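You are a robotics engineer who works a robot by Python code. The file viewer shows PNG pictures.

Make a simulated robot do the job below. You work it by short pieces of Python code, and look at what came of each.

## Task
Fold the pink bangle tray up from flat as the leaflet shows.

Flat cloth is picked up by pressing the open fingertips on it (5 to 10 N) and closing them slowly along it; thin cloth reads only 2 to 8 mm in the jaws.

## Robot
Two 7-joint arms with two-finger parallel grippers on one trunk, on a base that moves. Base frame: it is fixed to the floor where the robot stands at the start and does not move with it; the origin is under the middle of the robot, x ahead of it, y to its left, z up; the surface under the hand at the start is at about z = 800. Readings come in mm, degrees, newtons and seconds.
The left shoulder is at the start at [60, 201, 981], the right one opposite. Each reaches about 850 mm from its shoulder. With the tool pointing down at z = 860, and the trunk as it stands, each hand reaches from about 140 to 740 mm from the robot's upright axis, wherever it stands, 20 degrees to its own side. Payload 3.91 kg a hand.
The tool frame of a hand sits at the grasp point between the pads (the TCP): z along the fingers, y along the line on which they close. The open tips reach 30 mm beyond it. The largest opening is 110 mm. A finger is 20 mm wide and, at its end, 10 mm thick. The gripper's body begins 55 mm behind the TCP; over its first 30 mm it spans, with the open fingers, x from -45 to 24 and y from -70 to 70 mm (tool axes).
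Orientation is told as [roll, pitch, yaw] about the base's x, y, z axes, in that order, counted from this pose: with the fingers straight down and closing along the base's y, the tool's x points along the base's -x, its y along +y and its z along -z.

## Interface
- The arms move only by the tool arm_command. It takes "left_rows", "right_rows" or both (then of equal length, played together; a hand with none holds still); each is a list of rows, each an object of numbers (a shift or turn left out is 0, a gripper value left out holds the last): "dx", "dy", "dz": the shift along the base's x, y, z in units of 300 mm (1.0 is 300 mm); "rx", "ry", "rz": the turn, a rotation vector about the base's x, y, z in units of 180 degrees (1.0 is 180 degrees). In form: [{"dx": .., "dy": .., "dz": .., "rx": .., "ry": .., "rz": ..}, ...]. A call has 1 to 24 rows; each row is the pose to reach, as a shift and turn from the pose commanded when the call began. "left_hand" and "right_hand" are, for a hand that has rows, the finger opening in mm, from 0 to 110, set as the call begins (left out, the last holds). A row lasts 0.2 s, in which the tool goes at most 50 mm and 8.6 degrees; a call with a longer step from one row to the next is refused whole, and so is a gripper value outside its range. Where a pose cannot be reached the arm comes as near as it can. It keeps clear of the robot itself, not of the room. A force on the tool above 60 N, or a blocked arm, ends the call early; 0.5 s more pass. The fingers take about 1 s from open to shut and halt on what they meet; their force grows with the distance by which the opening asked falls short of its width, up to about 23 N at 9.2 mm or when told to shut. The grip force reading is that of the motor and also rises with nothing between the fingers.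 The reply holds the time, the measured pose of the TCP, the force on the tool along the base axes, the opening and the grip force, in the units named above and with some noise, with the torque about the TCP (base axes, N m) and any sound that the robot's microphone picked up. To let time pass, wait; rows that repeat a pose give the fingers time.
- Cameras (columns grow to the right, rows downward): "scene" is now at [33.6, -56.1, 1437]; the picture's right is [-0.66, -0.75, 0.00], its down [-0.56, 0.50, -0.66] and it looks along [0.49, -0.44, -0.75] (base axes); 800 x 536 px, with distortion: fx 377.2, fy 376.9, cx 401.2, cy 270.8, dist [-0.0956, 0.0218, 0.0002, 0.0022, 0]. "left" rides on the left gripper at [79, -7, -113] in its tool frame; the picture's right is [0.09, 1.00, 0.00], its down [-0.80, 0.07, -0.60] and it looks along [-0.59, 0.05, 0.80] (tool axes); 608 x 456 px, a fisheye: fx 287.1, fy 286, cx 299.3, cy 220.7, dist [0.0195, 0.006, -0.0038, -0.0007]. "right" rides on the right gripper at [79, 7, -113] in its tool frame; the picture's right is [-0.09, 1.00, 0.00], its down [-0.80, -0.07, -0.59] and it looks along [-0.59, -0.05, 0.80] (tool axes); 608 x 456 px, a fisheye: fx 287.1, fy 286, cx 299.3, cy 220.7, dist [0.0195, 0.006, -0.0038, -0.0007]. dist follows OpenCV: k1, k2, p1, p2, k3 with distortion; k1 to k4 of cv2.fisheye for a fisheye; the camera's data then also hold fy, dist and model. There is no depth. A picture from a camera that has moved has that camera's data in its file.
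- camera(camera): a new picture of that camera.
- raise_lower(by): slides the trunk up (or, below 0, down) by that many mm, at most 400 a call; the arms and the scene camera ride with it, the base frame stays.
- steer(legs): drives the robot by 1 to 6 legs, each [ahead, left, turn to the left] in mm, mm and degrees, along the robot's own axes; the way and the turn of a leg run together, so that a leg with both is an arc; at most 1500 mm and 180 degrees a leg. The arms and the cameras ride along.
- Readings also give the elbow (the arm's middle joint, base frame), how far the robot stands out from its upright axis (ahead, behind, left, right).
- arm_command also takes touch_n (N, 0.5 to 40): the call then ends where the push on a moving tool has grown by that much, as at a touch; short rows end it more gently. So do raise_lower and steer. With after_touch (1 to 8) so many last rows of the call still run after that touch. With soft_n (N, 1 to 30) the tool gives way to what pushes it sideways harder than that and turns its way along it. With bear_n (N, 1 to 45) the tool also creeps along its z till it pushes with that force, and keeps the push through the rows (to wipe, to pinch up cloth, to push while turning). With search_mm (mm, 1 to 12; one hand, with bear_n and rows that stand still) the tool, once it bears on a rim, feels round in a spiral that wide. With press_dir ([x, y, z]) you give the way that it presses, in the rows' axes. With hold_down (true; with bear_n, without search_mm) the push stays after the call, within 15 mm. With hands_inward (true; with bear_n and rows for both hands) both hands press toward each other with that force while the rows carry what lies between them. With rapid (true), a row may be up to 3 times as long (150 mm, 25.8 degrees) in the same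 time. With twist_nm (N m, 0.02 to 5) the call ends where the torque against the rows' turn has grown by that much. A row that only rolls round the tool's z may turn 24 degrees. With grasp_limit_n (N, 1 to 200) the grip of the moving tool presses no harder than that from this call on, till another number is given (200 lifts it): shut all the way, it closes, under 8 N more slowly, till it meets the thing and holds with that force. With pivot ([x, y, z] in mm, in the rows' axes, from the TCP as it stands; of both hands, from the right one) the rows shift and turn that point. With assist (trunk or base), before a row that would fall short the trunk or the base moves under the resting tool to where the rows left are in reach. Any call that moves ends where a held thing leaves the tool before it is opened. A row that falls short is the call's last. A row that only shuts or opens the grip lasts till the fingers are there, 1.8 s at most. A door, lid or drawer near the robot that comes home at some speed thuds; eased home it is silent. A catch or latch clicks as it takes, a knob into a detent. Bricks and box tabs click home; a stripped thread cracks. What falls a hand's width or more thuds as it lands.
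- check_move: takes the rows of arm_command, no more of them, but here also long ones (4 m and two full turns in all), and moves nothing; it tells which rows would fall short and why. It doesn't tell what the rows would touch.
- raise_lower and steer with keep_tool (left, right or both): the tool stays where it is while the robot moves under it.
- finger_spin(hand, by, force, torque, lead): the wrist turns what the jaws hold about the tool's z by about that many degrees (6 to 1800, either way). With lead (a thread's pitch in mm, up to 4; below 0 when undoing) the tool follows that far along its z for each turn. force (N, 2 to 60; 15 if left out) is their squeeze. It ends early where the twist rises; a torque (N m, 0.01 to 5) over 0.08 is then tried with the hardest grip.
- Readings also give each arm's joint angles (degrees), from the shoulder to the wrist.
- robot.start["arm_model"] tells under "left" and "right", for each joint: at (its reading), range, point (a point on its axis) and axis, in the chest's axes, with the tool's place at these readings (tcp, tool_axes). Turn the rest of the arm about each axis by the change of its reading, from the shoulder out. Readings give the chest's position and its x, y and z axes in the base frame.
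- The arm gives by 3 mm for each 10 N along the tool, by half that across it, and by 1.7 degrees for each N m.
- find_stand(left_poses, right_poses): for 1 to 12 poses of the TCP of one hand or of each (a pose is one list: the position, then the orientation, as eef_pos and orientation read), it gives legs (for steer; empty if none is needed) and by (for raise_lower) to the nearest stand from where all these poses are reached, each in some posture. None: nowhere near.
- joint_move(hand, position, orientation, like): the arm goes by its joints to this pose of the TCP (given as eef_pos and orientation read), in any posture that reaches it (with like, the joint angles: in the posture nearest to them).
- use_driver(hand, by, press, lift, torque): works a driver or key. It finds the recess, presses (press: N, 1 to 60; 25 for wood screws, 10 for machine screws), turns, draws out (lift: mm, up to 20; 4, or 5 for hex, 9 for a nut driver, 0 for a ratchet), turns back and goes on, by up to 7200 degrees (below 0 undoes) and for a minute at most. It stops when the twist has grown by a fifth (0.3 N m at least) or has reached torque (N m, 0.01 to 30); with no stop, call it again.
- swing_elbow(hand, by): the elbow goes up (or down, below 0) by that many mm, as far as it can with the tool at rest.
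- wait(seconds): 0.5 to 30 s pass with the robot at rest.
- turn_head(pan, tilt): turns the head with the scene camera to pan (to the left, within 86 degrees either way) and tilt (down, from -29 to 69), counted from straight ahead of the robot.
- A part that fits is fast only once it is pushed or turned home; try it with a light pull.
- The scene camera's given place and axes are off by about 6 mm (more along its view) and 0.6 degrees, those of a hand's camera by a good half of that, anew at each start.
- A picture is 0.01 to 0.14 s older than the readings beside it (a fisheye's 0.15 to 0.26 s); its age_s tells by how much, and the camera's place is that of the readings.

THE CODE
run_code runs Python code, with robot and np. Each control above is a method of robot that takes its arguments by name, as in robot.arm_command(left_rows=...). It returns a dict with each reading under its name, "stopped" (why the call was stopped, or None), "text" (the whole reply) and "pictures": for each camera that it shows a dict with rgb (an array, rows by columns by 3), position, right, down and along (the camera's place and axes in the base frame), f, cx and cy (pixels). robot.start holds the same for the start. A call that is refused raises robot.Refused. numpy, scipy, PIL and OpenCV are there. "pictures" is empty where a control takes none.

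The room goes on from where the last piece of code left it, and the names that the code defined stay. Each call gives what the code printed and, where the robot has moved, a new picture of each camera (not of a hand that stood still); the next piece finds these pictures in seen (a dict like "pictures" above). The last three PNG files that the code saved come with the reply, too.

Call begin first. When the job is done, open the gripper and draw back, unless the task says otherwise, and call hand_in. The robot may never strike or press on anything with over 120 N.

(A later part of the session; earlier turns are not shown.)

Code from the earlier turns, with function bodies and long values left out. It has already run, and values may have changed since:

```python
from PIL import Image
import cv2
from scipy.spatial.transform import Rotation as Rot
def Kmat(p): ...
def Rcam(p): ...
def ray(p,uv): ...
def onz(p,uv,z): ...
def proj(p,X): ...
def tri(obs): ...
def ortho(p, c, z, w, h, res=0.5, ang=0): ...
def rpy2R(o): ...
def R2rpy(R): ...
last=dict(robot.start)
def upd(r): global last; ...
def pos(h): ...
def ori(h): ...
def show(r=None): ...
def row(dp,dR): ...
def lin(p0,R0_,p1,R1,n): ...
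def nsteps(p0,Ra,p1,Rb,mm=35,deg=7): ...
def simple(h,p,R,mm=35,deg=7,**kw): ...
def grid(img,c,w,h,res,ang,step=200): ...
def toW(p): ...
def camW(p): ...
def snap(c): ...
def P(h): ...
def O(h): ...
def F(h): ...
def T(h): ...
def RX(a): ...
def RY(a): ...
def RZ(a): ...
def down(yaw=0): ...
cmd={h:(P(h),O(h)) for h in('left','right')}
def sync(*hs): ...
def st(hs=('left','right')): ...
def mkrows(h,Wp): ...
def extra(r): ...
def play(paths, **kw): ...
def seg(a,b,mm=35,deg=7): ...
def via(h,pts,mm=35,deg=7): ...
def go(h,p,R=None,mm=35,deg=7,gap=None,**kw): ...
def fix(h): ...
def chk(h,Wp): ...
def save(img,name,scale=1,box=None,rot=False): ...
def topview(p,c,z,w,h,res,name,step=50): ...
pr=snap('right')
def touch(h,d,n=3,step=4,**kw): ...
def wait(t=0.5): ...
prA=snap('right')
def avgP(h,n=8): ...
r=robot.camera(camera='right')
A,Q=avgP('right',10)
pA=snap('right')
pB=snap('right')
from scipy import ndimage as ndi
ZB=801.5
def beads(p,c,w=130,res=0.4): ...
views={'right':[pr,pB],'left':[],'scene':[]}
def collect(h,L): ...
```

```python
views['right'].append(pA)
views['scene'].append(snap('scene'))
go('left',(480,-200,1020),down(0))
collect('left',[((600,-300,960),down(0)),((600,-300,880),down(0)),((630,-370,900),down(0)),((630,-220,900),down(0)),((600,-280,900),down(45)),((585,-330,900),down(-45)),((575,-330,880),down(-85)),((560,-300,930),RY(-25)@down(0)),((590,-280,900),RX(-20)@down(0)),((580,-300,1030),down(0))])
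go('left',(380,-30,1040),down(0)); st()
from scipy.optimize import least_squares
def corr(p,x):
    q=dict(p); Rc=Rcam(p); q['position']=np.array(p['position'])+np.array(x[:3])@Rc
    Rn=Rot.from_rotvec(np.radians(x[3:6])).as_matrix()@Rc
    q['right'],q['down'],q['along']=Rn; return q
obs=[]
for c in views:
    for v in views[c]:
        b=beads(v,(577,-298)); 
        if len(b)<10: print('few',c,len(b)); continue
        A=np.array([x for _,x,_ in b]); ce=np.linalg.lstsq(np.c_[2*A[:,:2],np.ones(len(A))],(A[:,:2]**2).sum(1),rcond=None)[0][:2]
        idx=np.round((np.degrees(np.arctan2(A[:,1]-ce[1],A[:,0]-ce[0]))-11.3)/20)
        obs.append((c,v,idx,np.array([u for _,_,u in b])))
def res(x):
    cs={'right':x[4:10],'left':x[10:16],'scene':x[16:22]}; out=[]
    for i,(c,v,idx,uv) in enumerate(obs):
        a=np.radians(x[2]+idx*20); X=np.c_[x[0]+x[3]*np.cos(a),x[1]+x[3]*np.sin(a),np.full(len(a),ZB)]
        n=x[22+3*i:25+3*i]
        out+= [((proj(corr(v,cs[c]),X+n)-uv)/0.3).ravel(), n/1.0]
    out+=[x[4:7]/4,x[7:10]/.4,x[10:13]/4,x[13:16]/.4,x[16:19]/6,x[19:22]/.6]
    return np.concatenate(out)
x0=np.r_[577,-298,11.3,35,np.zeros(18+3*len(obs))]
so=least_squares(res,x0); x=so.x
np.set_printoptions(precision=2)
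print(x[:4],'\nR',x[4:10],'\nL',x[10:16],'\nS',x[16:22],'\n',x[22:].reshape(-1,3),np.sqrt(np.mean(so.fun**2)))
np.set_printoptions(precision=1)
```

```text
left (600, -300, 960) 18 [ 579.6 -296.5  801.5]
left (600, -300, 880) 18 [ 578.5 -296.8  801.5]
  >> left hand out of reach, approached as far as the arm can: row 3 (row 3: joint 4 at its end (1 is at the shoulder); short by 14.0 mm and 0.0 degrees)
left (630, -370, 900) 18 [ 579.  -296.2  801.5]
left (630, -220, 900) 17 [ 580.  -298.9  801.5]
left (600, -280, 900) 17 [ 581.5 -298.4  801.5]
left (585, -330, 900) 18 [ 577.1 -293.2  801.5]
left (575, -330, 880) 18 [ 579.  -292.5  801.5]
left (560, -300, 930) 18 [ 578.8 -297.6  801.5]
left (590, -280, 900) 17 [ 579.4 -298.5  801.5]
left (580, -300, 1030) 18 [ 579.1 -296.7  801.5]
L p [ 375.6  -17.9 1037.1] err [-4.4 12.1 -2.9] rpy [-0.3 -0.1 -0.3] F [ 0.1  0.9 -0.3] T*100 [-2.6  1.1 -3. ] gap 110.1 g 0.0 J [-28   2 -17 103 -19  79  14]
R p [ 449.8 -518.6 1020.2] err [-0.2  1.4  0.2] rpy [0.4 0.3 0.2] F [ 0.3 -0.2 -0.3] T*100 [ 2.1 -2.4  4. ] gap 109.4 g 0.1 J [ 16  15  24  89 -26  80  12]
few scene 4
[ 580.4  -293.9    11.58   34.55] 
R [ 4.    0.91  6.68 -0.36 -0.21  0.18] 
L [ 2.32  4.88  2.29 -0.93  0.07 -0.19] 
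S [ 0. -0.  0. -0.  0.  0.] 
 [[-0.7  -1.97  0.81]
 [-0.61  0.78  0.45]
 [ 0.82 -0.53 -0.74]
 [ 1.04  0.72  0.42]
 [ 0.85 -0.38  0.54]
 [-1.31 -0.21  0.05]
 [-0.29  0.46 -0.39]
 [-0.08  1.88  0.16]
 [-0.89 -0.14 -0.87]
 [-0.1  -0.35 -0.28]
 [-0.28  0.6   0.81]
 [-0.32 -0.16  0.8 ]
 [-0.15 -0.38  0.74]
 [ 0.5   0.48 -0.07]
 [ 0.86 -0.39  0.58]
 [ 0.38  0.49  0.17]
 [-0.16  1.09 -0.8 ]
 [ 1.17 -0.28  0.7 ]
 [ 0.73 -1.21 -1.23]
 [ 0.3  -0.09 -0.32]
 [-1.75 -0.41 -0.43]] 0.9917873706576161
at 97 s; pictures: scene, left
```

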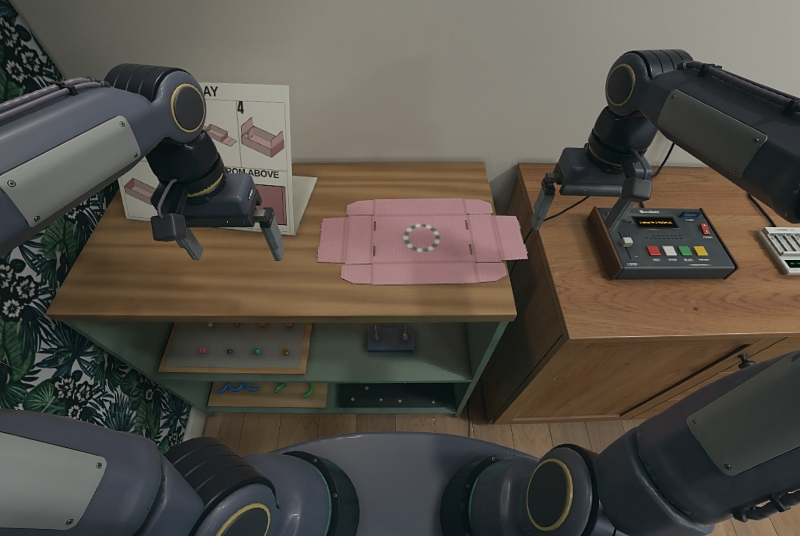

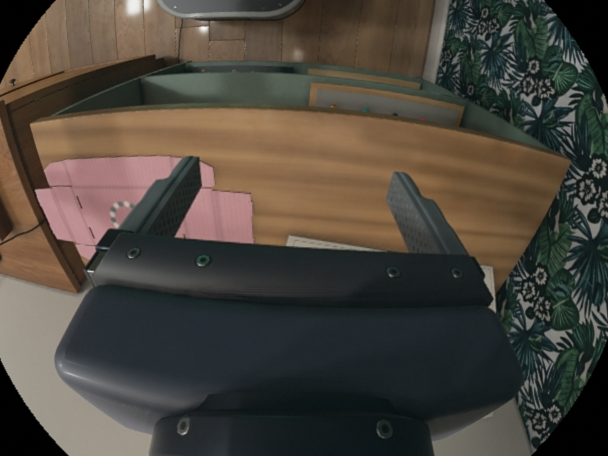

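```python
CAL={'right':x[4:10].copy(),'left':x[10:16].copy(),'scene':np.zeros(6)}
def rawsnap(c): return camW(robot.camera(camera=c)['pictures'][c])
def snap(c): return corr(rawsnap(c),CAL[c])
_play=play
def play(paths,**kw):
    n=max(len(v) for v in paths.values())
    paths={h:list(v)+[v[-1]]*(n-len(v)) for h,v in paths.items()}
    for i in range(0,n,24):
        a={h+'_rows':mkrows(h,v[i:i+24]) for h,v in paths.items()}
        r=upd(robot.arm_command(**a,**kw)); extra(r)
        if r['stopped'] or 'out of reach' in r['text']:
            sync(*paths); r['bad']=True; return r
        for h,v in paths.items(): cmd[h]=(np.array(v[i:i+24][-1][0],float),v[i:i+24][-1][1])
    r['bad']=False
    return r
def resync(hs=('left','right'),n=4):
    if isinstance(hs,str): hs=[hs]
    A={h:[] for h in hs};Q={h:[] for h in hs}
    for i in range(n):
        wait(0.5)
        for h in hs: A[h].append(P(h));Q[h].append(O(h))
    for h in hs:
        cmd[h]=(np.mean(A[h],0),Rot.from_matrix(np.array(Q[h])).mean().as_matrix())
    return A
print(resync())
v=corr(views['right'][8],CAL['right'])
Image.fromarray(ortho(v,(580.4,-293.9),ZB,500,300,0.35,1.58)).save('a.png')
v=corr(views['right'][2],CAL['right'])
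Image.fromarray(ortho(v,(580.4,-293.9),ZB,500,300,0.35,1.58)).save('b.png')
topview(corr(prA,CAL['right']),(430,-300),800,420,200,0.3,'c.png',20)
```

```text
{'left': [array([ 373.9,  -17.4, 1037.2]), array([ 374. ,  -17.5, 1037.2]), array([ 374. ,  -17.5, 1037.1]), array([ 374. ,  -17.5, 1037.2])], 'right': [array([ 447.9, -518.9, 1020.4]), array([ 447.9, -518.8, 1020.4]), array([ 447.9, -518.8, 1020.4]), array([ 447.9, -518.8, 1020.4])]}
at 99 s; pictures: scene, a.png, b.png, c.png
```

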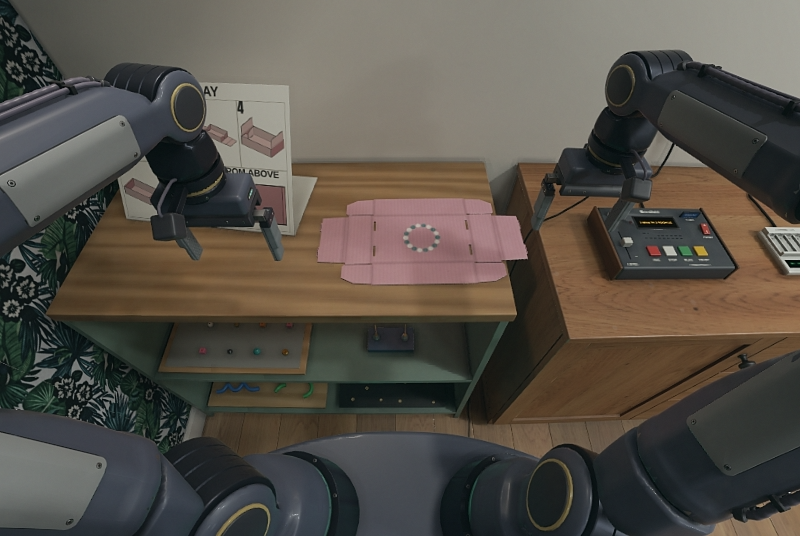

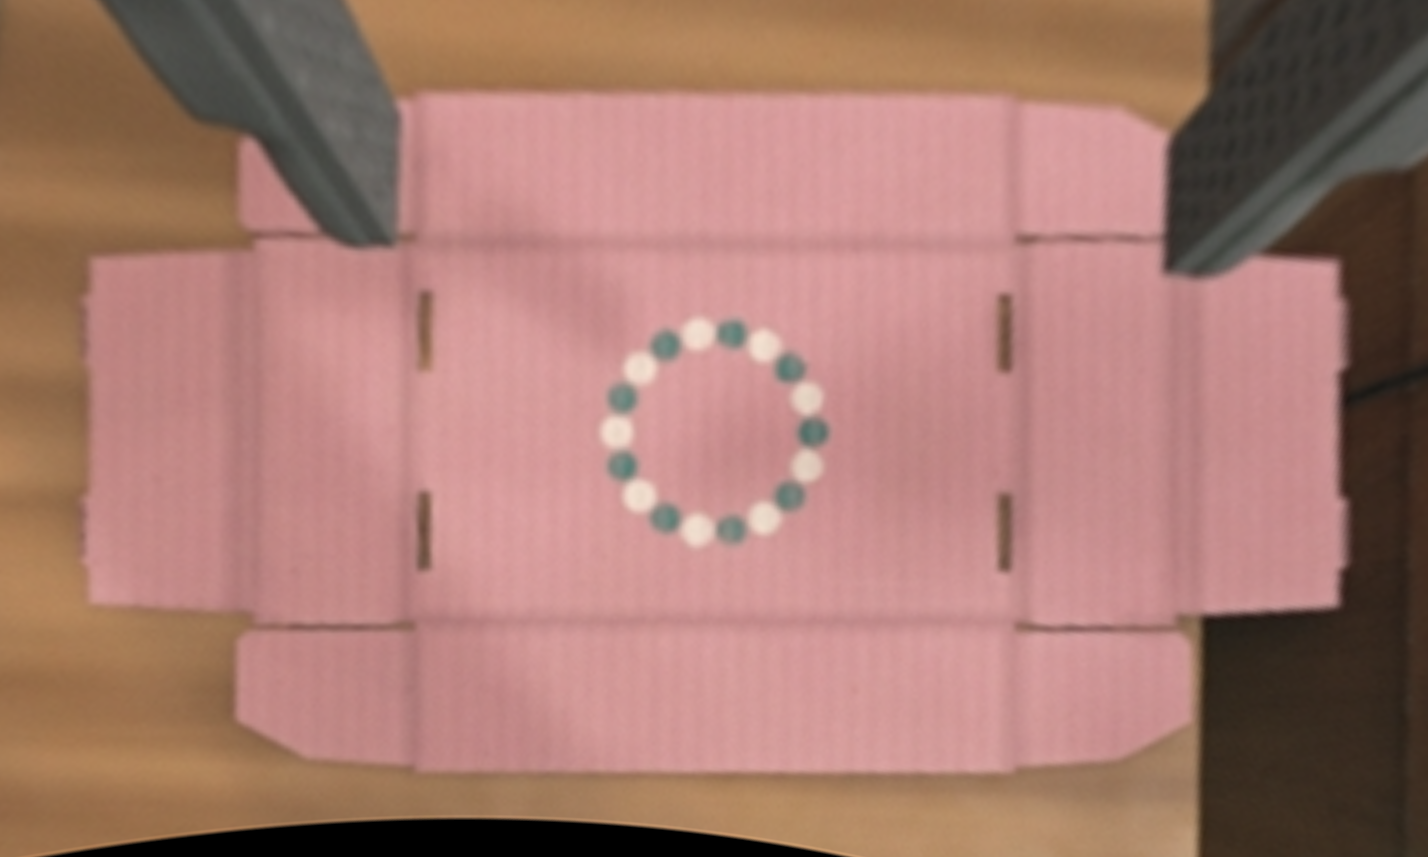

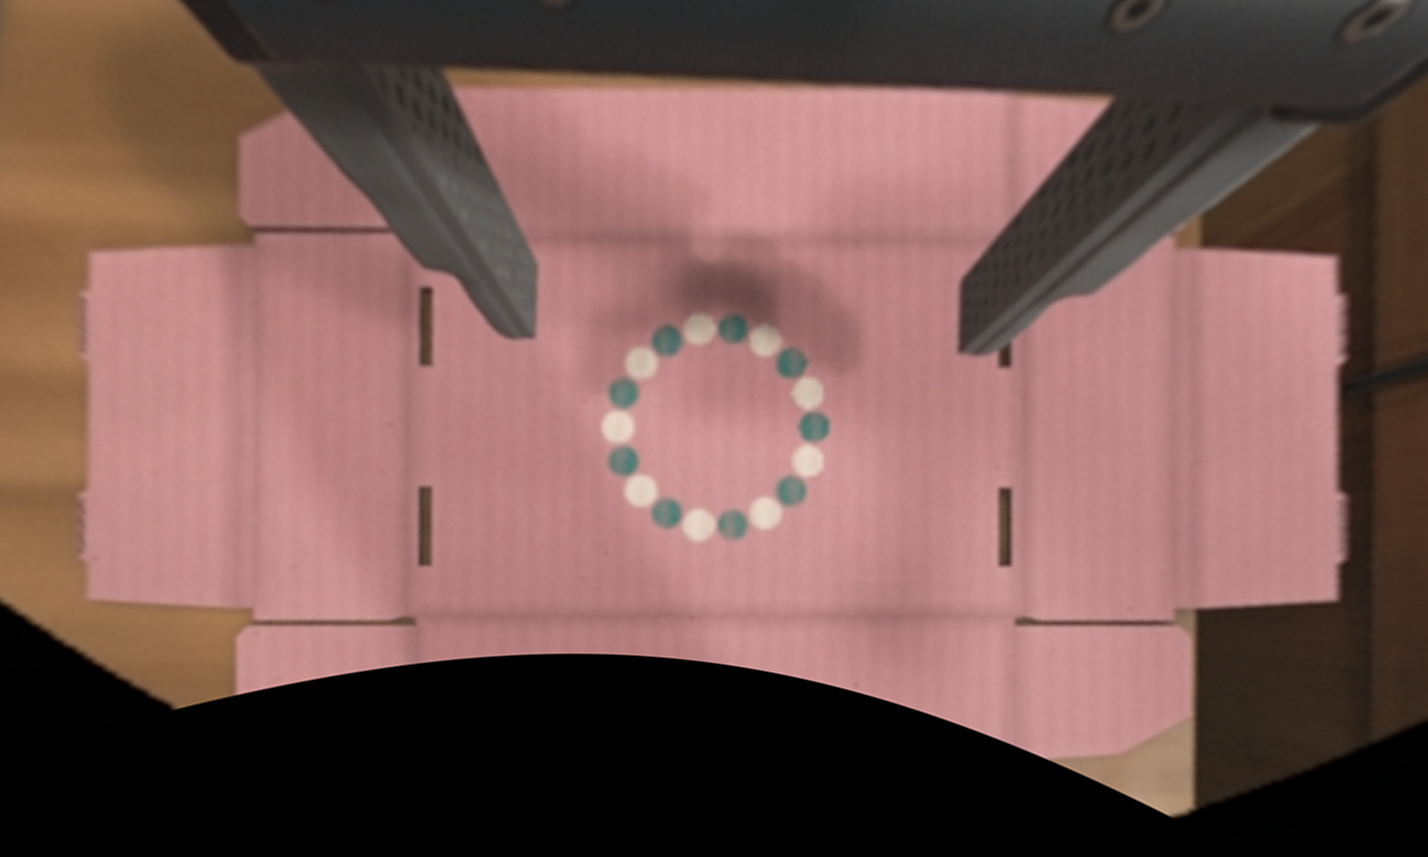

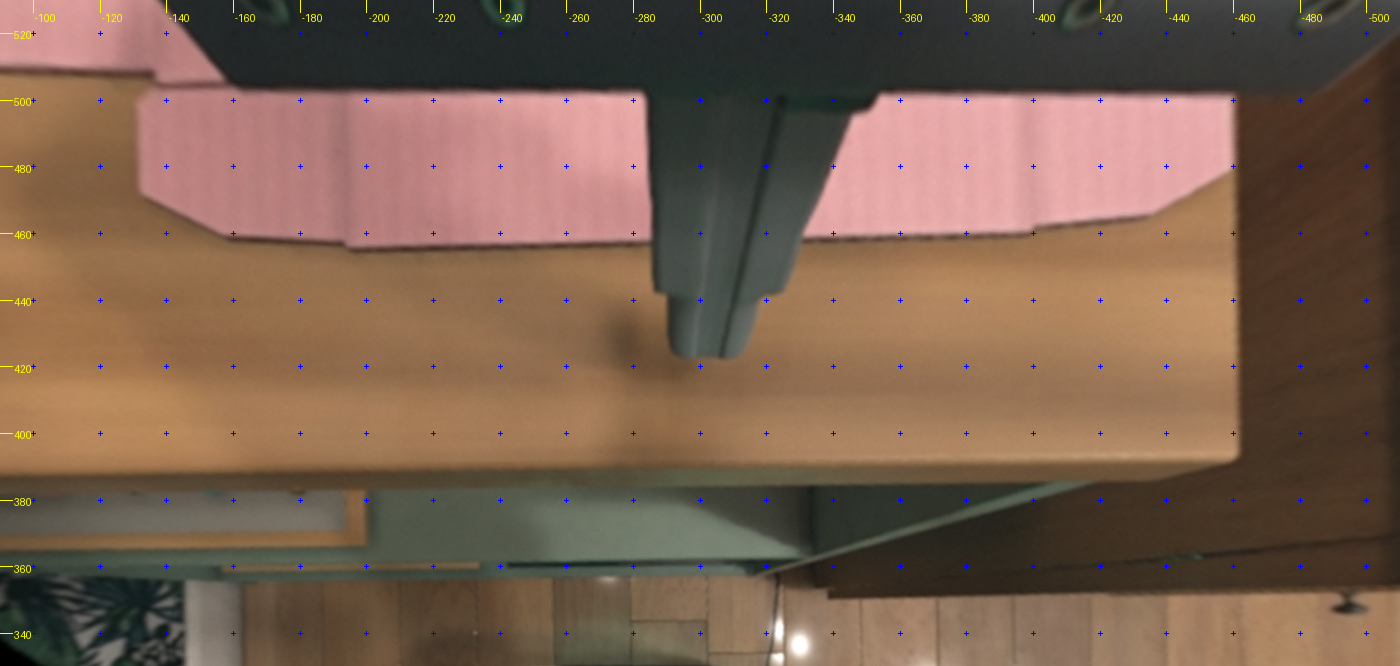

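```python
def foldpose(C,th,d=15,yaw=90,slant=0,back=0):
    # wall hinged along Y at C, lying toward -X at th=0; tips d mm from the crease
    R=RY(th-90)@RX(slant)@down(yaw)
    w=np.array([-np.cos(np.radians(th)),0,np.sin(np.radians(th))])
    return (np.array(C,float)+w*d-R[:,2]*(30+back),R)
def short(h,Wp):
    r=robot.check_move(**{h+'_rows':mkrows(h,Wp)}); return r['text']
for dx,Y,dz in [(0,-290,0),(0,-400,0),(80,-290,0),(80,-400,0),(0,-290,150),(80,-290,150),(80,-290,-150),(150,-290,0)]:
  for yaw,sl in((90,0),(-90,0),(90,25)):
    C=(388+dx,Y,801+dz)
    L=[foldpose(C,90,yaw=yaw,slant=sl,back=60)]+[foldpose(C,t,yaw=yaw,slant=sl) for t in(60,30,15,0)]+[foldpose(C,0,yaw=yaw,slant=sl,back=45)]+[foldpose(C,t,yaw=yaw,slant=sl) for t in(0,45,90,110,130)]
    print(dx,Y,dz,yaw,sl,short('right',L)[:330].replace('\n',' | '))
```

```text
0 -290 0 90 0 right hand would fall short: row 5, 6, 7, 8 (row 5: the arm would meet the robot's body; short by 12.0 mm and 17.0 degrees; another posture of the arm reaches the last pose; with assist the robot looks for a place from which the rows are in reach)
0 -290 0 -90 0 right hand would fall short: row 4, 5, 6, 7, 8 (row 4: the arm would meet the robot's body; short by 2.0 mm and 3.0 degrees; another posture of the arm reaches the last pose; with assist the robot looks for a place from which the rows are in reach)
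0 -290 0 90 25 right hand would fall short: row 5, 6, 7, 8 (row 5: the arm would meet the robot's body; short by 13.0 mm and 20.0 degrees; another posture of the arm reaches the last pose; with assist the robot looks for a place from which the rows are in reach)
0 -400 0 90 0 right hand would fall short: row 3, 4, 5, 6, 7, 8 (row 3: joint 4 at its end (1 is at the shoulder); short by 12.0 mm and 15.0 degrees; another posture of the arm reaches the last pose; with assist the robot looks for a place from which the rows are in reach)
0 -400 0 -90 0 right hand would fall short: row 3, 4, 5, 6, 7, 8 (row 3: joint 4 at its end (1 is at the shoulder); short by 12.0 mm and 15.0 degrees; another posture of the arm reaches the last pose; with assist the robot looks for a place from which the rows are in reach)
0 -400 0 90 25 right hand would fall short: row 3, 5, 6, 7, 8 (row 3: joint 4 at its end (1 is at the shoulder); short by 4.0 mm and 4.0 degrees; another posture of the arm reaches the last pose; with assist the robot looks for a place from which the rows are in reach)
80 -290 0 90 0 right hand would fall short: row 5, 6, 7 (row 5: the arm would meet the robot's body; short by 6.0 mm and 8.0 degrees; another posture of the arm reaches the last pose; with assist the robot looks for a place from which the rows are in reach)
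80 -290 0 -90 0 right hand would fall short: row 5, 6, 7 (row 5: the arm would meet the robot's body; short by 5.0 mm and 7.0 degrees; another posture of the arm reaches the last pose; with assist the robot looks for a place from which the rows are in reach)
80 -290 0 90 25 right hand would fall short: row 6 (row 6: the arm would meet the robot's body; short by 26.0 mm and 0.0 degrees; another posture of the arm reaches the last pose; with assist the robot looks for a place from which the rows are in reach)
80 -400 0 90 0 right hand would fall short: row 5, 6, 7 (row 5: the arm would meet the robot's body; short by 5.0 mm and 7.0 degrees; another posture of the arm reaches the last pose; with assist the robot looks for a place from which the rows are in reach)
80 -400 0 -90 0 right hand would fall short: row 5, 6, 7 (row 5: the arm would meet the other arm; short by 5.0 mm and 7.0 degrees; another posture of the arm reaches the last pose; with assist the robot looks for a place from which the rows are in reach)
80 -400 0 90 25 every row is in reach
0 -290 150 90 0 every row is in reach
0 -290 150 -90 0 right hand would fall short: row 3, 4, 5, 6, 7, 8 (row 3: the arm would meet the robot's body; short by 5.0 mm and 7.0 degrees; another posture of the arm reaches the last pose; with assist the robot looks for a place from which the rows are in reach)
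0 -290 150 90 25 right hand would fall short: row 4, 5, 6, 7, 8 (row 4: joint 4 at its end (1 is at the shoulder); short by 10.0 mm and 14.0 degrees; another posture of the arm reaches the last pose; with assist the robot looks for a place from which the rows are in reach)
80 -290 150 90 0 right hand would fall short: row 11 (row 11: joint 6 at its end (1 is at the shoulder); short by 4.0 mm and 6.0 degrees; the last pose is in reach with the trunk moved by 50.0 mm; with assist the robot looks for a place from which the rows are in reach)
80 -290 150 -90 0 right hand would fall short: row 3, 4, 5, 6, 7, 8, 11 (row 3: the arm would meet the robot's body; short by 7.0 mm and 8.0 degrees; the last pose is in reach with the trunk moved by 50.0 mm; with assist the robot looks for a place from which the rows are in reach)
80 -290 150 90 25 right hand would fall short: row 6 (row 6: joint 4 at its end (1 is at the shoulder); short by 11.0 mm and 0.0 degrees; another posture of the arm reaches the last pose; with assist the robot looks for a place from which the rows are in reach)
80 -290 -150 90 0 right hand would fall short: row 6 (row 6: the arm would meet the robot's body; short by 18.0 mm and 0.0 degrees; another posture of the arm reaches the last pose; with assist the robot looks for a place from which the rows are in reach)
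80 -290 -150 -90 0 right hand would fall short: row 6 (row 6: the arm would meet the robot's body; short by 24.0 mm and 0.0 degrees; another posture of the arm reaches the last pose; with assist the robot looks for a place from which the rows are in reach)
80 -290 -150 90 25 every row is in reach
150 -290 0 90 0 right hand would fall short: row 11 (row 11: joint 6 at its end (1 is at the shoulder); short by 4.0 mm and 5.0 degrees; no clear posture reaches the last pose from here; it does with the base 100.0 mm ahead and 0.0 to the left; it does with the tool turned by [-11.0, -28.0, 0.0] degrees about the base axes; with assist the robo
150 -290 0 -90 0 right hand would fall short: row 11 (row 11: joint 6 at its end (1 is at the shoulder); short by 4.0 mm and 5.0 degrees; no clear posture reaches the last pose from here; it does with the base 100.0 mm ahead and 0.0 to the left; it does with the tool turned by [7.0, -26.0, -14.0] degrees about the base axes; with assist the robo
150 -290 0 90 25 every row is in reach
at 99 s; pictures: scene
```

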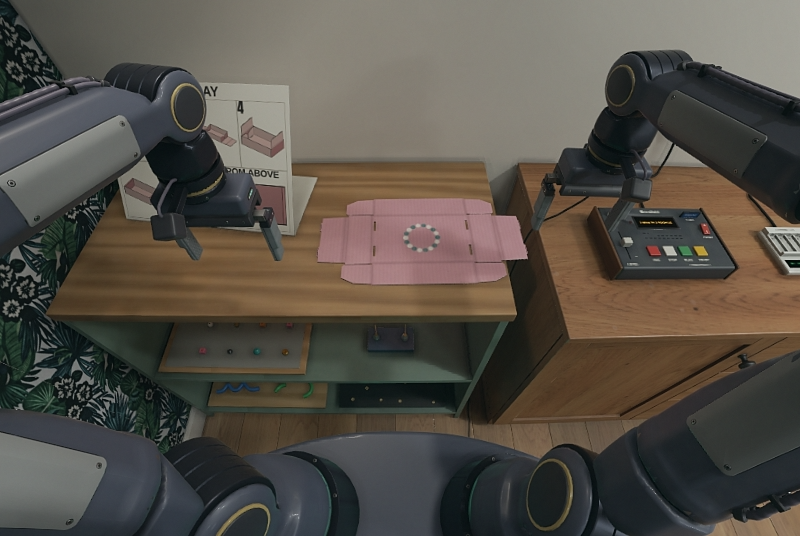

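```python
def rel(h,d,R=None,**kw): return go(h,cmd[h][0]+np.array(d,float),R,**kw)
go('left',(500,-200,960),down(-60),gap=70)
go('left',(585,-264,850),down(-88.4)); st('left')
touch('left',(0,0,-25),3,2); st('left')
p0,Rl=cmd['left']
r=play({'left':[(p0,Rl)]*4},bear_n=6); st('left'); print(r['text'])
```

```text
L p [ 585.6 -263.7  851.3] err [0.6 0.3 1.3] rpy [ -0.2   0.3 -88.2] F [-0.7  0.1  0. ] T*100 [-0.2  3.2  0. ] gap 69.9 g 0.0 J [-23  62   1  58 -21  69 -55]
  >> stopped in row 11 (left hand): the force on the tool changed by as much as was asked; the commanded pose now lies on the row's line, as far along as the tool got
L p [ 584.6 -264.3  833.5] err [0. 0. 0.] rpy [ -0.1   0.2 -88.2] F [-0.4 -0.7  0.1] T*100 [ 0.7  3.5 -2. ] gap 69.9 g 0.1 J [-23  64   1  59 -21  67 -55]
  STOPPED: stopped in row 11 (left hand): the force on the tool changed by as much as was asked; the commanded pose now lies on the row's line, as far along as the tool got
L p [ 584.7 -264.5  833.2] err [ 0.1 -0.3 -0.3] rpy [  0.    0.2 -88.2] F [-2.3 -0.1  5.7] T*100 [-3.7 -6.9  5. ] gap 69.7 g 0.1 J [-23  64   1  59 -21  67 -55]
t: 106.5
left_eef_pos: [443.0, -464.3, 833.2]
left_orientation: [0.0, 0.2, -110.2]
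left_ft_force: [-2.2, 0.8, 5.7]
left_mean force: [-0.37, 1.79, 5.67]
left_ft_torque: [-0.06, -0.05, 0.05]
left_finger_gap: 69.7
left_gripper_force: 0.1
left_joint angles: [-22.6, 63.7, 1.0, 59.1, -21.2, 66.9, -54.8]
left_elbow: [279.8, -226.9, 1161.8]
right_eef_pos: [222.0, -649.1, 1019.3]
right_orientation: [0.5, 0.2, -21.8]
right_ft_force: [-0.2, -1.4, -0.2]
right_mean force: [0.02, 0.2, 0.06]
right_ft_torque: [0.01, 0.0, 0.0]
right_finger_gap: 109.4
right_gripper_force: 0.1
right_joint angles: [16.1, 15.1, 23.8, 89.7, -25.8, 80.3, 12.0]
right_elbow: [-80.4, -598.9, 1276.3]
left joints allow a turn about the tool's z of: [130.0, -260.0]
trunk travel left (down, up): [-425.0, 165.0]
robot x, y, heading: [-88.6, -236.8, -22.1]
stands out: [639.0, 287.0, 292.0, 407.0]
chest position: [-89.7, -232.8, 980.4]
chest axes: [[0.9258, -0.378, -0.0017], [0.378, 0.9258, 0.0007], [0.0013, -0.0013, 1.0]]
head pan, tilt: [0.1, 55.0]
at 107 s; pictures: scene, left
```

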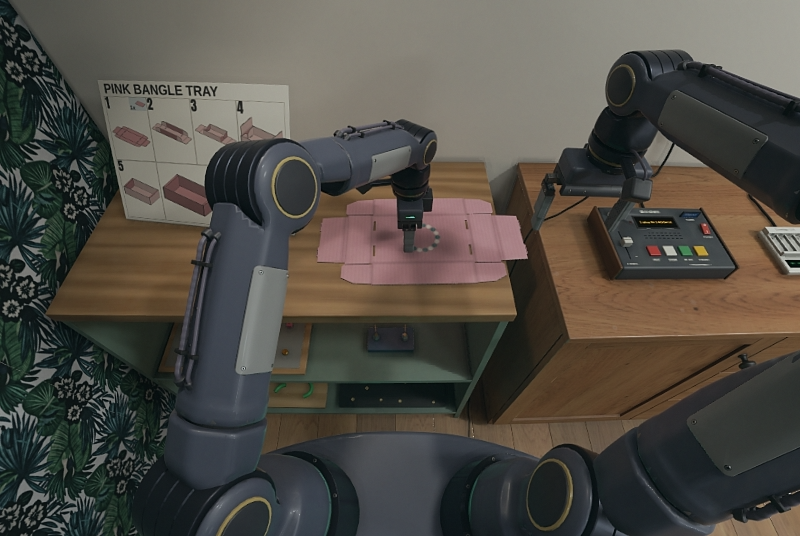

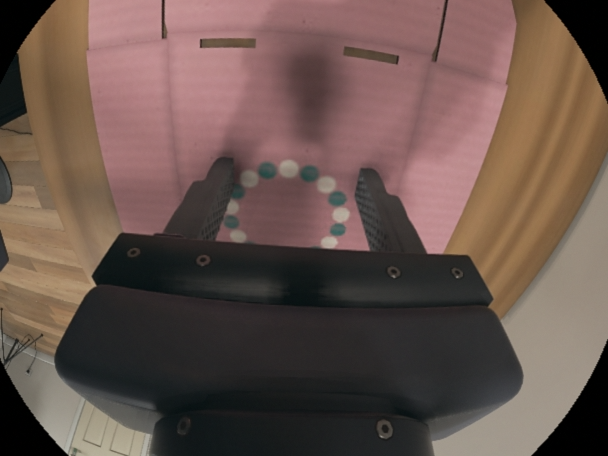

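```python
def slide(h,d,dyaw=0,n=6,mm=10,deg=4,**kw):
    p,R=cmd[h]
    W_=seg((p,R),(p+np.array([d[0],d[1],0.]),RZ(dyaw)@R),mm,deg)
    return play({h:W_+[W_[-1]]},bear_n=n,**kw)
slide('left',(-113,24),-1); st('left')
def fitring(p,c,z=ZB):
    b=beads(p,c)
    if len(b)<5: return None
    A=np.array([x for _,x,_ in b]); 
    def f(q): return np.linalg.norm(A[:,:2]-q,axis=1)-34.55
    ce=least_squares(f,np.linalg.lstsq(np.c_[2*A[:,:2],np.ones(len(A))],(A[:,:2]**2).sum(1),rcond=None)[0][:2],loss='soft_l1').x
    a=np.arctan2(A[:,1]-ce[1],A[:,0]-ce[0]); ph=np.degrees(np.angle(np.exp(1j*18*(a-np.radians(10))).mean()))/18
    return ce,ph,len(b),np.abs(f(ce)).max()
v=snap('left'); print(fitring(v,(467,-270)))
topview(v,(450,-220),ZB,400,300,0.35,'a.png',20)
```

```text
L p [ 471.7 -240.6  832.7] err [ 0.1 -0.4 -0.8] rpy [  0.    0.  -89.2] F [ 1.9 -0.5  5.8] T*100 [-5.4 -0.   3. ] gap 70.2 g 0.2 J [-26  48   0  92 -23  52 -47]
None
at 110 s; pictures: scene, left, a.png
```

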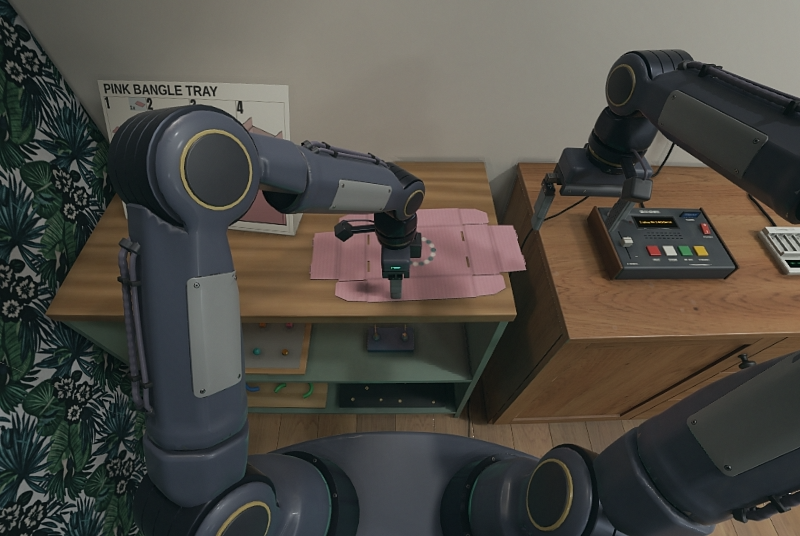

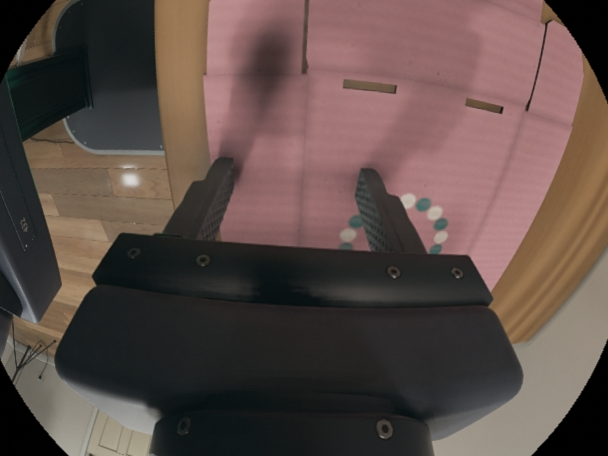

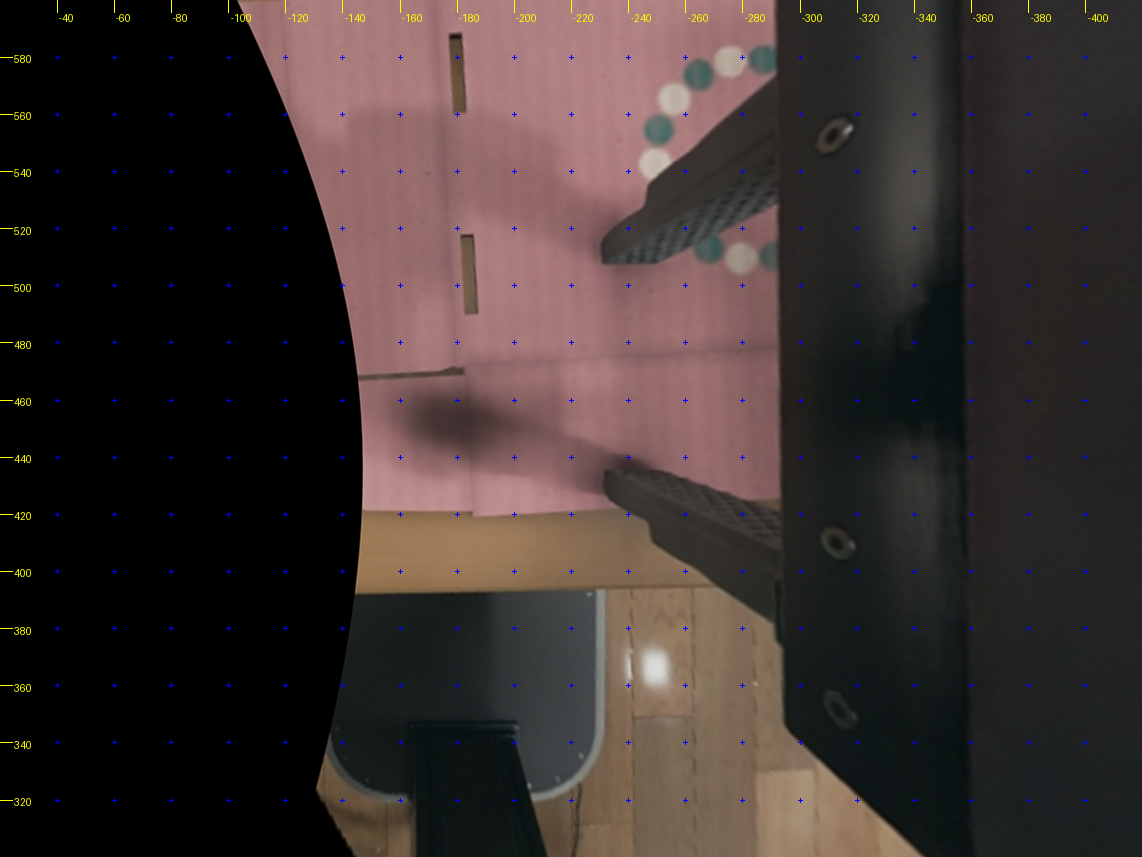

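```python
def beads(p,c,w=130,res=0.4,z=None):
    z=ZB if z is None else z
    im=ortho(p,c,z,w,w,res).astype(float); im=cv2.GaussianBlur(im,(0,0),1.0)
    Rr,G,B=im[...,0],im[...,1],im[...,2]
    ratio=G/(Rr+1); pk=(ratio<0.8)&(B>G*0.9)&(Rr>50)
    if pk.sum()<500: return []
    med=np.median(ratio[pk]); medG=np.median(G[pk])
    out=[]
    for kind,m in(('g',(ratio>med*1.42)&(G>medG*0.4)),('w',(ratio>med*1.16)&(ratio<med*1.45)&(G>medG*1.0))):
        m=ndi.binary_opening(m,iterations=4); l,n=ndi.label(m)
        for i in range(1,n+1):
            yy,xx=np.nonzero(l==i); a=len(yy)*res*res
            if 50<a<130:
                ev=np.linalg.eigvalsh(np.cov(yy,xx))
                if ev[1]/ev[0]<1.4:
                    X=np.array([c[0]-(yy.mean()-w/res/2)*res,c[1]-(xx.mean()-w/res/2)*res,z]); out.append((kind,X,proj(p,X)[0]))
    return out
print(fitring(v,(543,-283)))
def press(h,p,R,n=6,gap=None):
    go(h,(p[0],p[1],845),R,gap=gap); touch(h,(0,0,-20),2.5,2)
    return play({h:[cmd[h]]*4},bear_n=n)
rel('left',(0,0,20))
press('left',(545,-255),down(-87),12); st('left')
def rp(c):
    f=fitring(snap('left'),c); print('   ring',f); return f[0] if f else c
c=rp((543,-283))
slide('left',(-15,0),0,n=12,mm=2); st('left'); c=rp(c)
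slide('left',(-15,0),0,n=3,mm=2); st('left'); c=rp(c)
```

```text
(array([ 544.8, -283.5]), np.float64(3.278635186348585), 5, np.float64(0.6634118835322838))
  >> stopped in row 7 (left hand): the force on the tool changed by as much as was asked; the commanded pose now lies on the row's line, as far along as the tool got
L p [ 545.8 -254.6  833. ] err [ 0.2 -0.1 -0.4] rpy [  0.1   0.1 -87.3] F [-2.5  1.9 12.9] T*100 [ 5.1 19.3 -1. ] gap 70.1 g 0.0 J [-23  57   1  72 -22  61 -51]
   ring (array([ 544.6, -283.8]), np.float64(3.5472871029838755), 11, np.float64(0.5258613778769501))
L p [ 531.8 -256.6  833.1] err [ 1.2 -2.1 -0.3] rpy [  0.1   0.  -87.3] F [ 4.5 -1.2 11.9] T*100 [ 7.4 19.2 -6. ] gap 69.1 g 0.0 J [-24  56   1  76 -22  59 -49]
   ring (array([ 537. , -283.6]), np.float64(3.918261029868814), 11, np.float64(0.6517697558580124))
L p [ 515.2 -254.5  833.2] err [-0.5 -0.1 -0.2] rpy [  0.    0.1 -87.3] F [0.9 0.2 2.2] T*100 [1.1 2.6 1. ] gap 69.8 g 0.0 J [-25  54   1  80 -22  57 -48]
   ring (array([ 531.5, -283.2]), np.float64(4.046590176326194), 7, np.float64(0.5390787968394051))
at 118 s; pictures: scene, left
```

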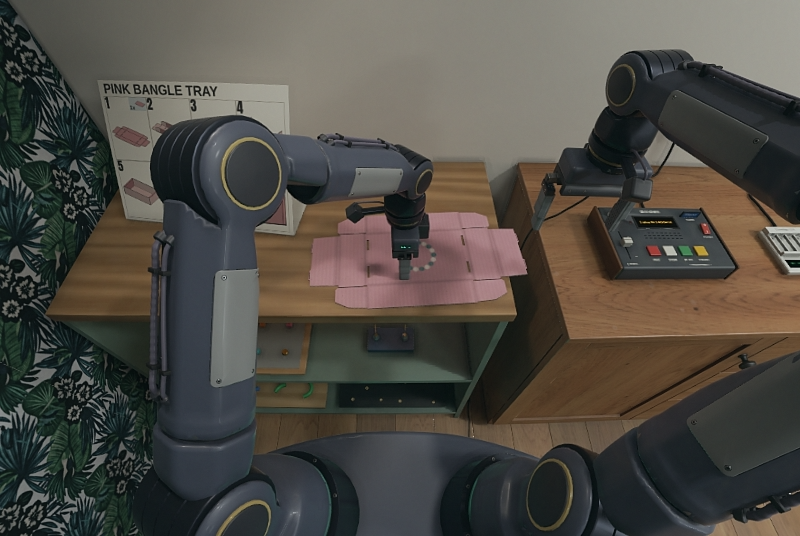

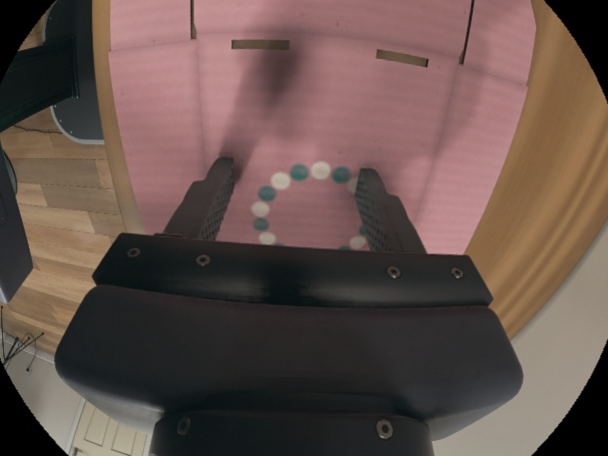

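```python
rel('left',(0,0,30)); go('left',(420,-90,960),down(-60))
go('right',(600,-330,930),down(0),gap=110)
go('right',(672,-285,850),down(0.6)); st('right')
touch('right',(0,0,-25),2.5,2); st('right')
zt=cmd['right'][0][2]
rel('right',(0,0,0.3))
rel('right',(-30,0,0),mm=4); st('right')
v=snap('right'); print(fitring(v,(515,-283)))
```

```text
R p [ 671.  -283.5  850.4] err [-1.   1.5  0.4] rpy [-0.1 -0.1  0.5] F [ 0.  -0.1  0.5] T*100 [0.2 2.2 0. ] gap 109.4 g 0.0 J [-13  76  18  27 -37  86  23]
  >> stopped in row 13 (right hand): the force on the tool changed by as much as was asked; the commanded pose now lies on the row's line, as far along as the tool got
R p [ 673.4 -285.2  830.1] err [0. 0. 0.] rpy [-0.1 -0.1  0.5] F [ 0.3 -0.3 -0.4] T*100 [-1.1  2.8 -3. ] gap 109.4 g 0.1 J [-12  78  18  27 -37  84  23]
  STOPPED: stopped in row 13 (right hand): the force on the tool changed by as much as was asked; the commanded pose now lies on the row's line, as far along as the tool got
R p [ 643.5 -285.5  829.4] err [ 0.1 -0.3 -1. ] rpy [ 0.  -0.1  0.5] F [-0.1 -0.7  0.9] T*100 [ 4.5 -0.4 -1. ] gap 109.4 g 0.1 J [-11  70  17  44 -36  77  29]
None
at 131 s; pictures: scene, right, left
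```

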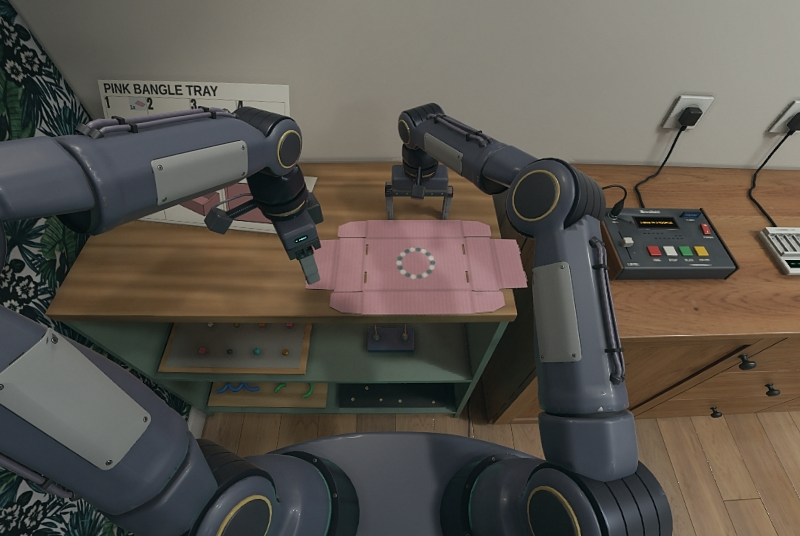

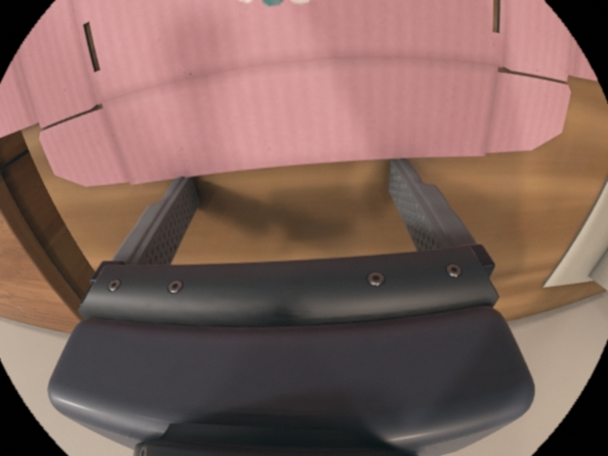

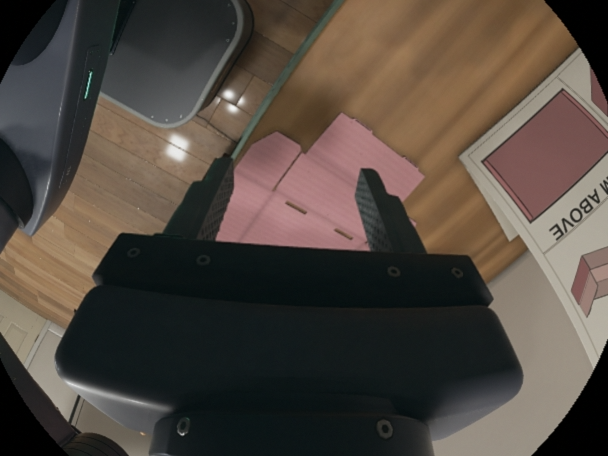

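```python
rel('right',(-45,0,0),mm=4); st('right')
rel('right',(6,0,0),mm=4); rel('right',(0,0,40))
go('right',(480,-285,900),down(0)); wait()
v=snap('right'); print(fitring(v,(470,-283)))
topview(v,(450,-283),ZB,500,300,0.35,'a.png',20)
```

```text
R p [ 598.4 -285.3  831.8] err [ 0.1 -0.1  1.4] rpy [-0.1  0.   0.6] F [ 0.4 -0.3  0.7] T*100 [ 1.7 -1.5  5. ] gap 109.4 g 0.0 J [-10  62  17  61 -36  69  35]
(array([ 467.5, -279.8]), np.float64(0.4774590766419148), 11, np.float64(0.48136774963338524))
at 137 s; pictures: scene, right, a.png
```

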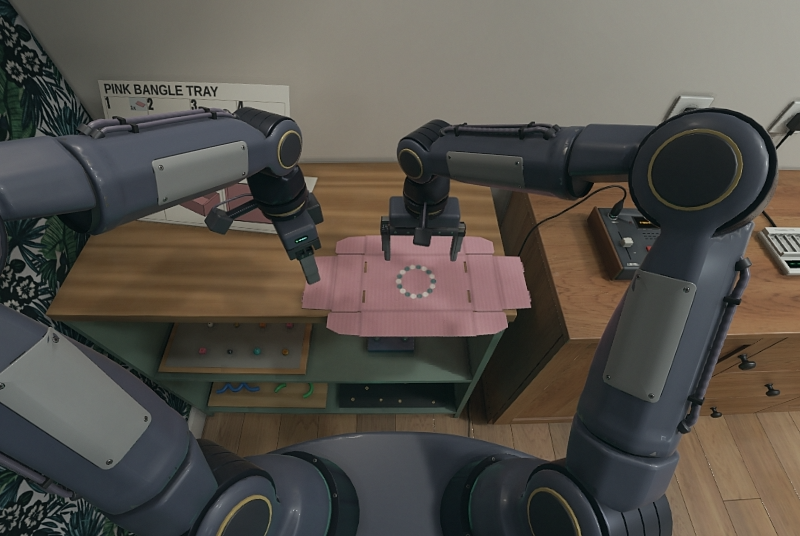

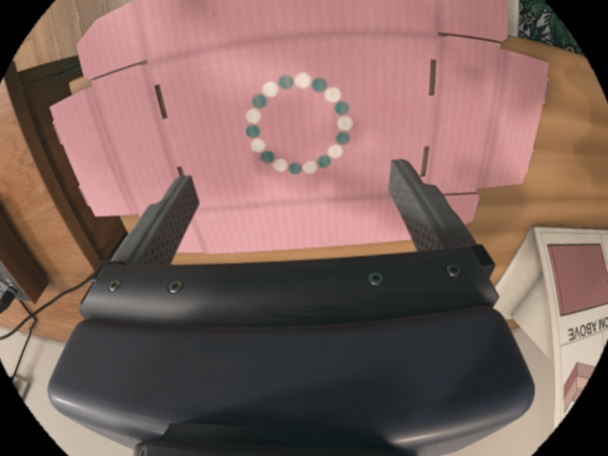

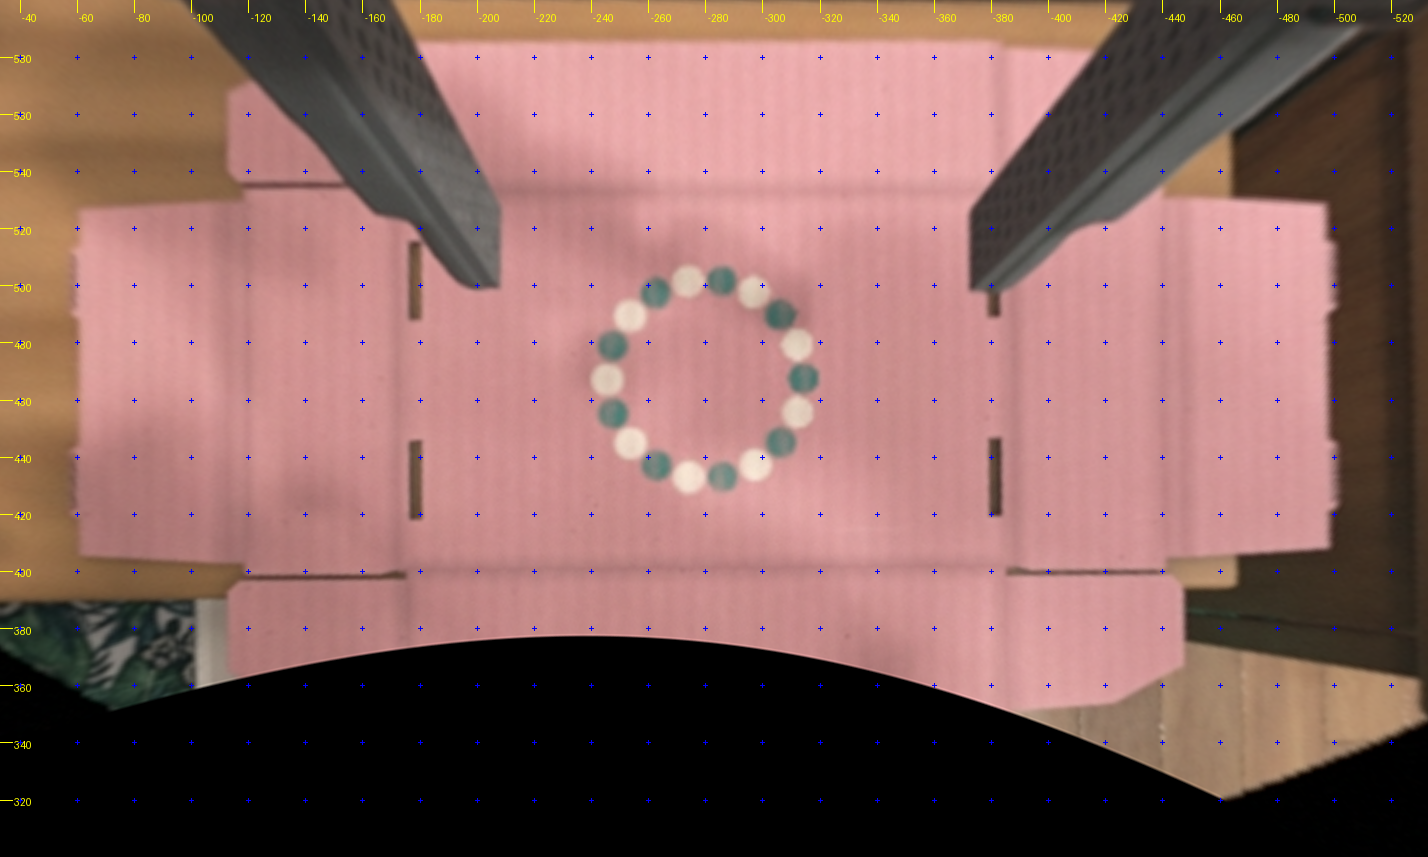

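```python
def push_pose(C,th,tau=55,H=52,ov=15,yaw=0.5):
    R=RY(-(90-tau))@down(0); t=np.radians(th); w=np.array([-np.cos(t),0,np.sin(t)])
    cor=w*H+ov*R[:,2] if th<tau else w*(H-ov)
    p=cor-R@np.array([-10,0,30.])
    return (np.array(C,float)+RZ(yaw)@p,RZ(yaw)@R)
C1=np.array([401,-280,801.])
go('right',(400,-400,930),down(0),gap=60)
start=push_pose(C1,-10); print(start[0])
pre=(start[0]+[-35,0,0],start[1]); pre0=(start[0]+[-35,0,70],start[1])
print(short('right',[pre0,pre,start]+[push_pose(C1,t) for t in range(0,131,15)]))
print([push_pose(C1,t)[0] for t in (0,30,55,90,120)])
```

```text
[ 333.  -280.6  798.5]
every row is in reach
[array([ 332.2, -280.6,  807.6]), array([ 339.2, -280.5,  833.6]), array([ 354.4, -280.4,  850.1]), array([ 375.6, -280.2,  856.8]), array([ 394.1, -280.1,  851.9])]
at 139 s; pictures: scene, right
```

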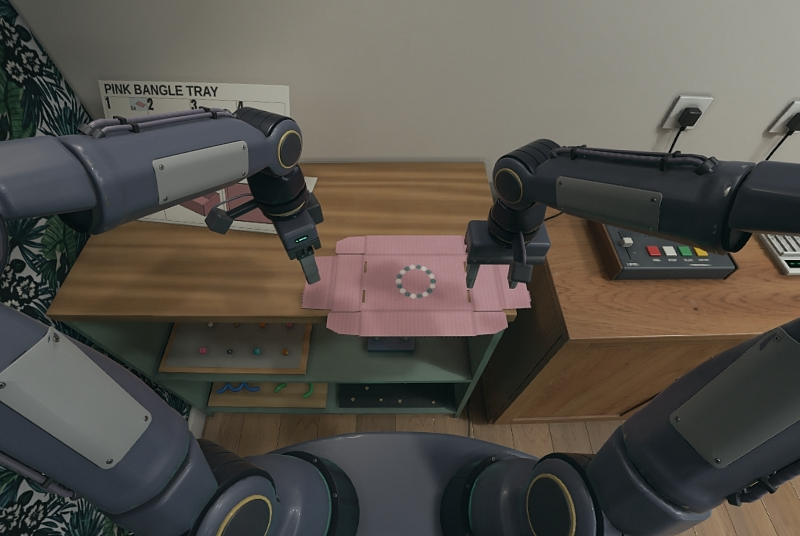

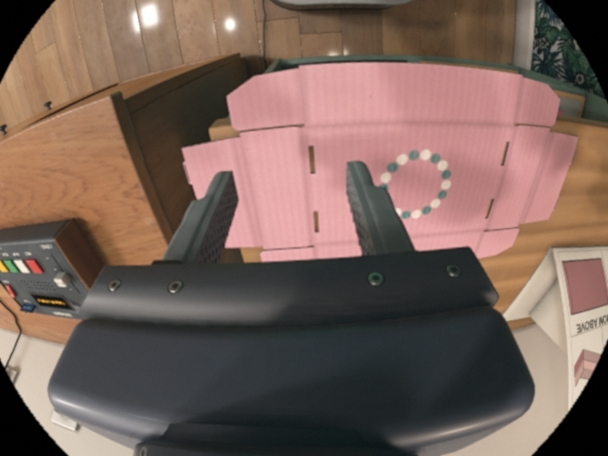

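```python
go('right',*pre0); go('right',*pre); st('right')
go('left',(490,-270,900),down(-89.5),gap=44)
go('left',(490,-275,845)); touch('left',(0,0,-20),2.5,2)
r=play({'left':[cmd['left']]*4},bear_n=12,hold_down=True); st()
print(short('right',[start]+[push_pose(C1,t) for t in range(0,131,15)]))
go('right',*start,mm=10); st()
```

```text
R p [ 294.1 -279.8  797.3] err [-3.9  0.8 -1.2] rpy [ -0.  -35.    0.8] F [-0.5 -0.2 -0.2] T*100 [-0.7  1.9 -1. ] gap 60.2 g 0.1 J [ -40   47   14  144 -110   53  156]
  >> stopped in row 8 (left hand): the force on the tool changed by as much as was asked; the commanded pose now lies on the row's line, as far along as the tool got
L p [ 488.6 -276.   832.3] err [ 0.   0.  -0.3] rpy [ -0.1  -0.2 -89.6] F [-1.3  2.3 12.7] T*100 [ 5.8 -6.3 -1. ] gap 43.8 g 0.1 J [-27  53   2  84 -24  56 -45]
R p [ 293.9 -280.   797.5] err [-4.1  0.6 -1. ] rpy [ -0.  -35.    0.8] F [-0.7  0.1 -0.4] T*100 [-0.4 -4.5 -2. ] gap 60.2 g 0.0 J [ -40   47   14  144 -110   52  156]
every row is in reach
L p [ 488.6 -276.1  832.3] err [ 0.  -0.1 -0.3] rpy [ -0.1  -0.2 -89.6] F [-2.1  2.6 11.4] T*100 [ 9.9 -5.7  4. ] gap 43.8 g 0.0 J [-27  53   2  84 -24  56 -45]
R p [ 330.8 -279.8  797.5] err [-2.2  0.8 -1. ] rpy [ -0.  -35.    0.8] F [-0.6  0.5  0.4] T*100 [1.9 0.7 0. ] gap 60.2 g 0.0 J [ -35   46   12  140 -113   49  149]
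at 148 s; pictures: scene, right, left
```

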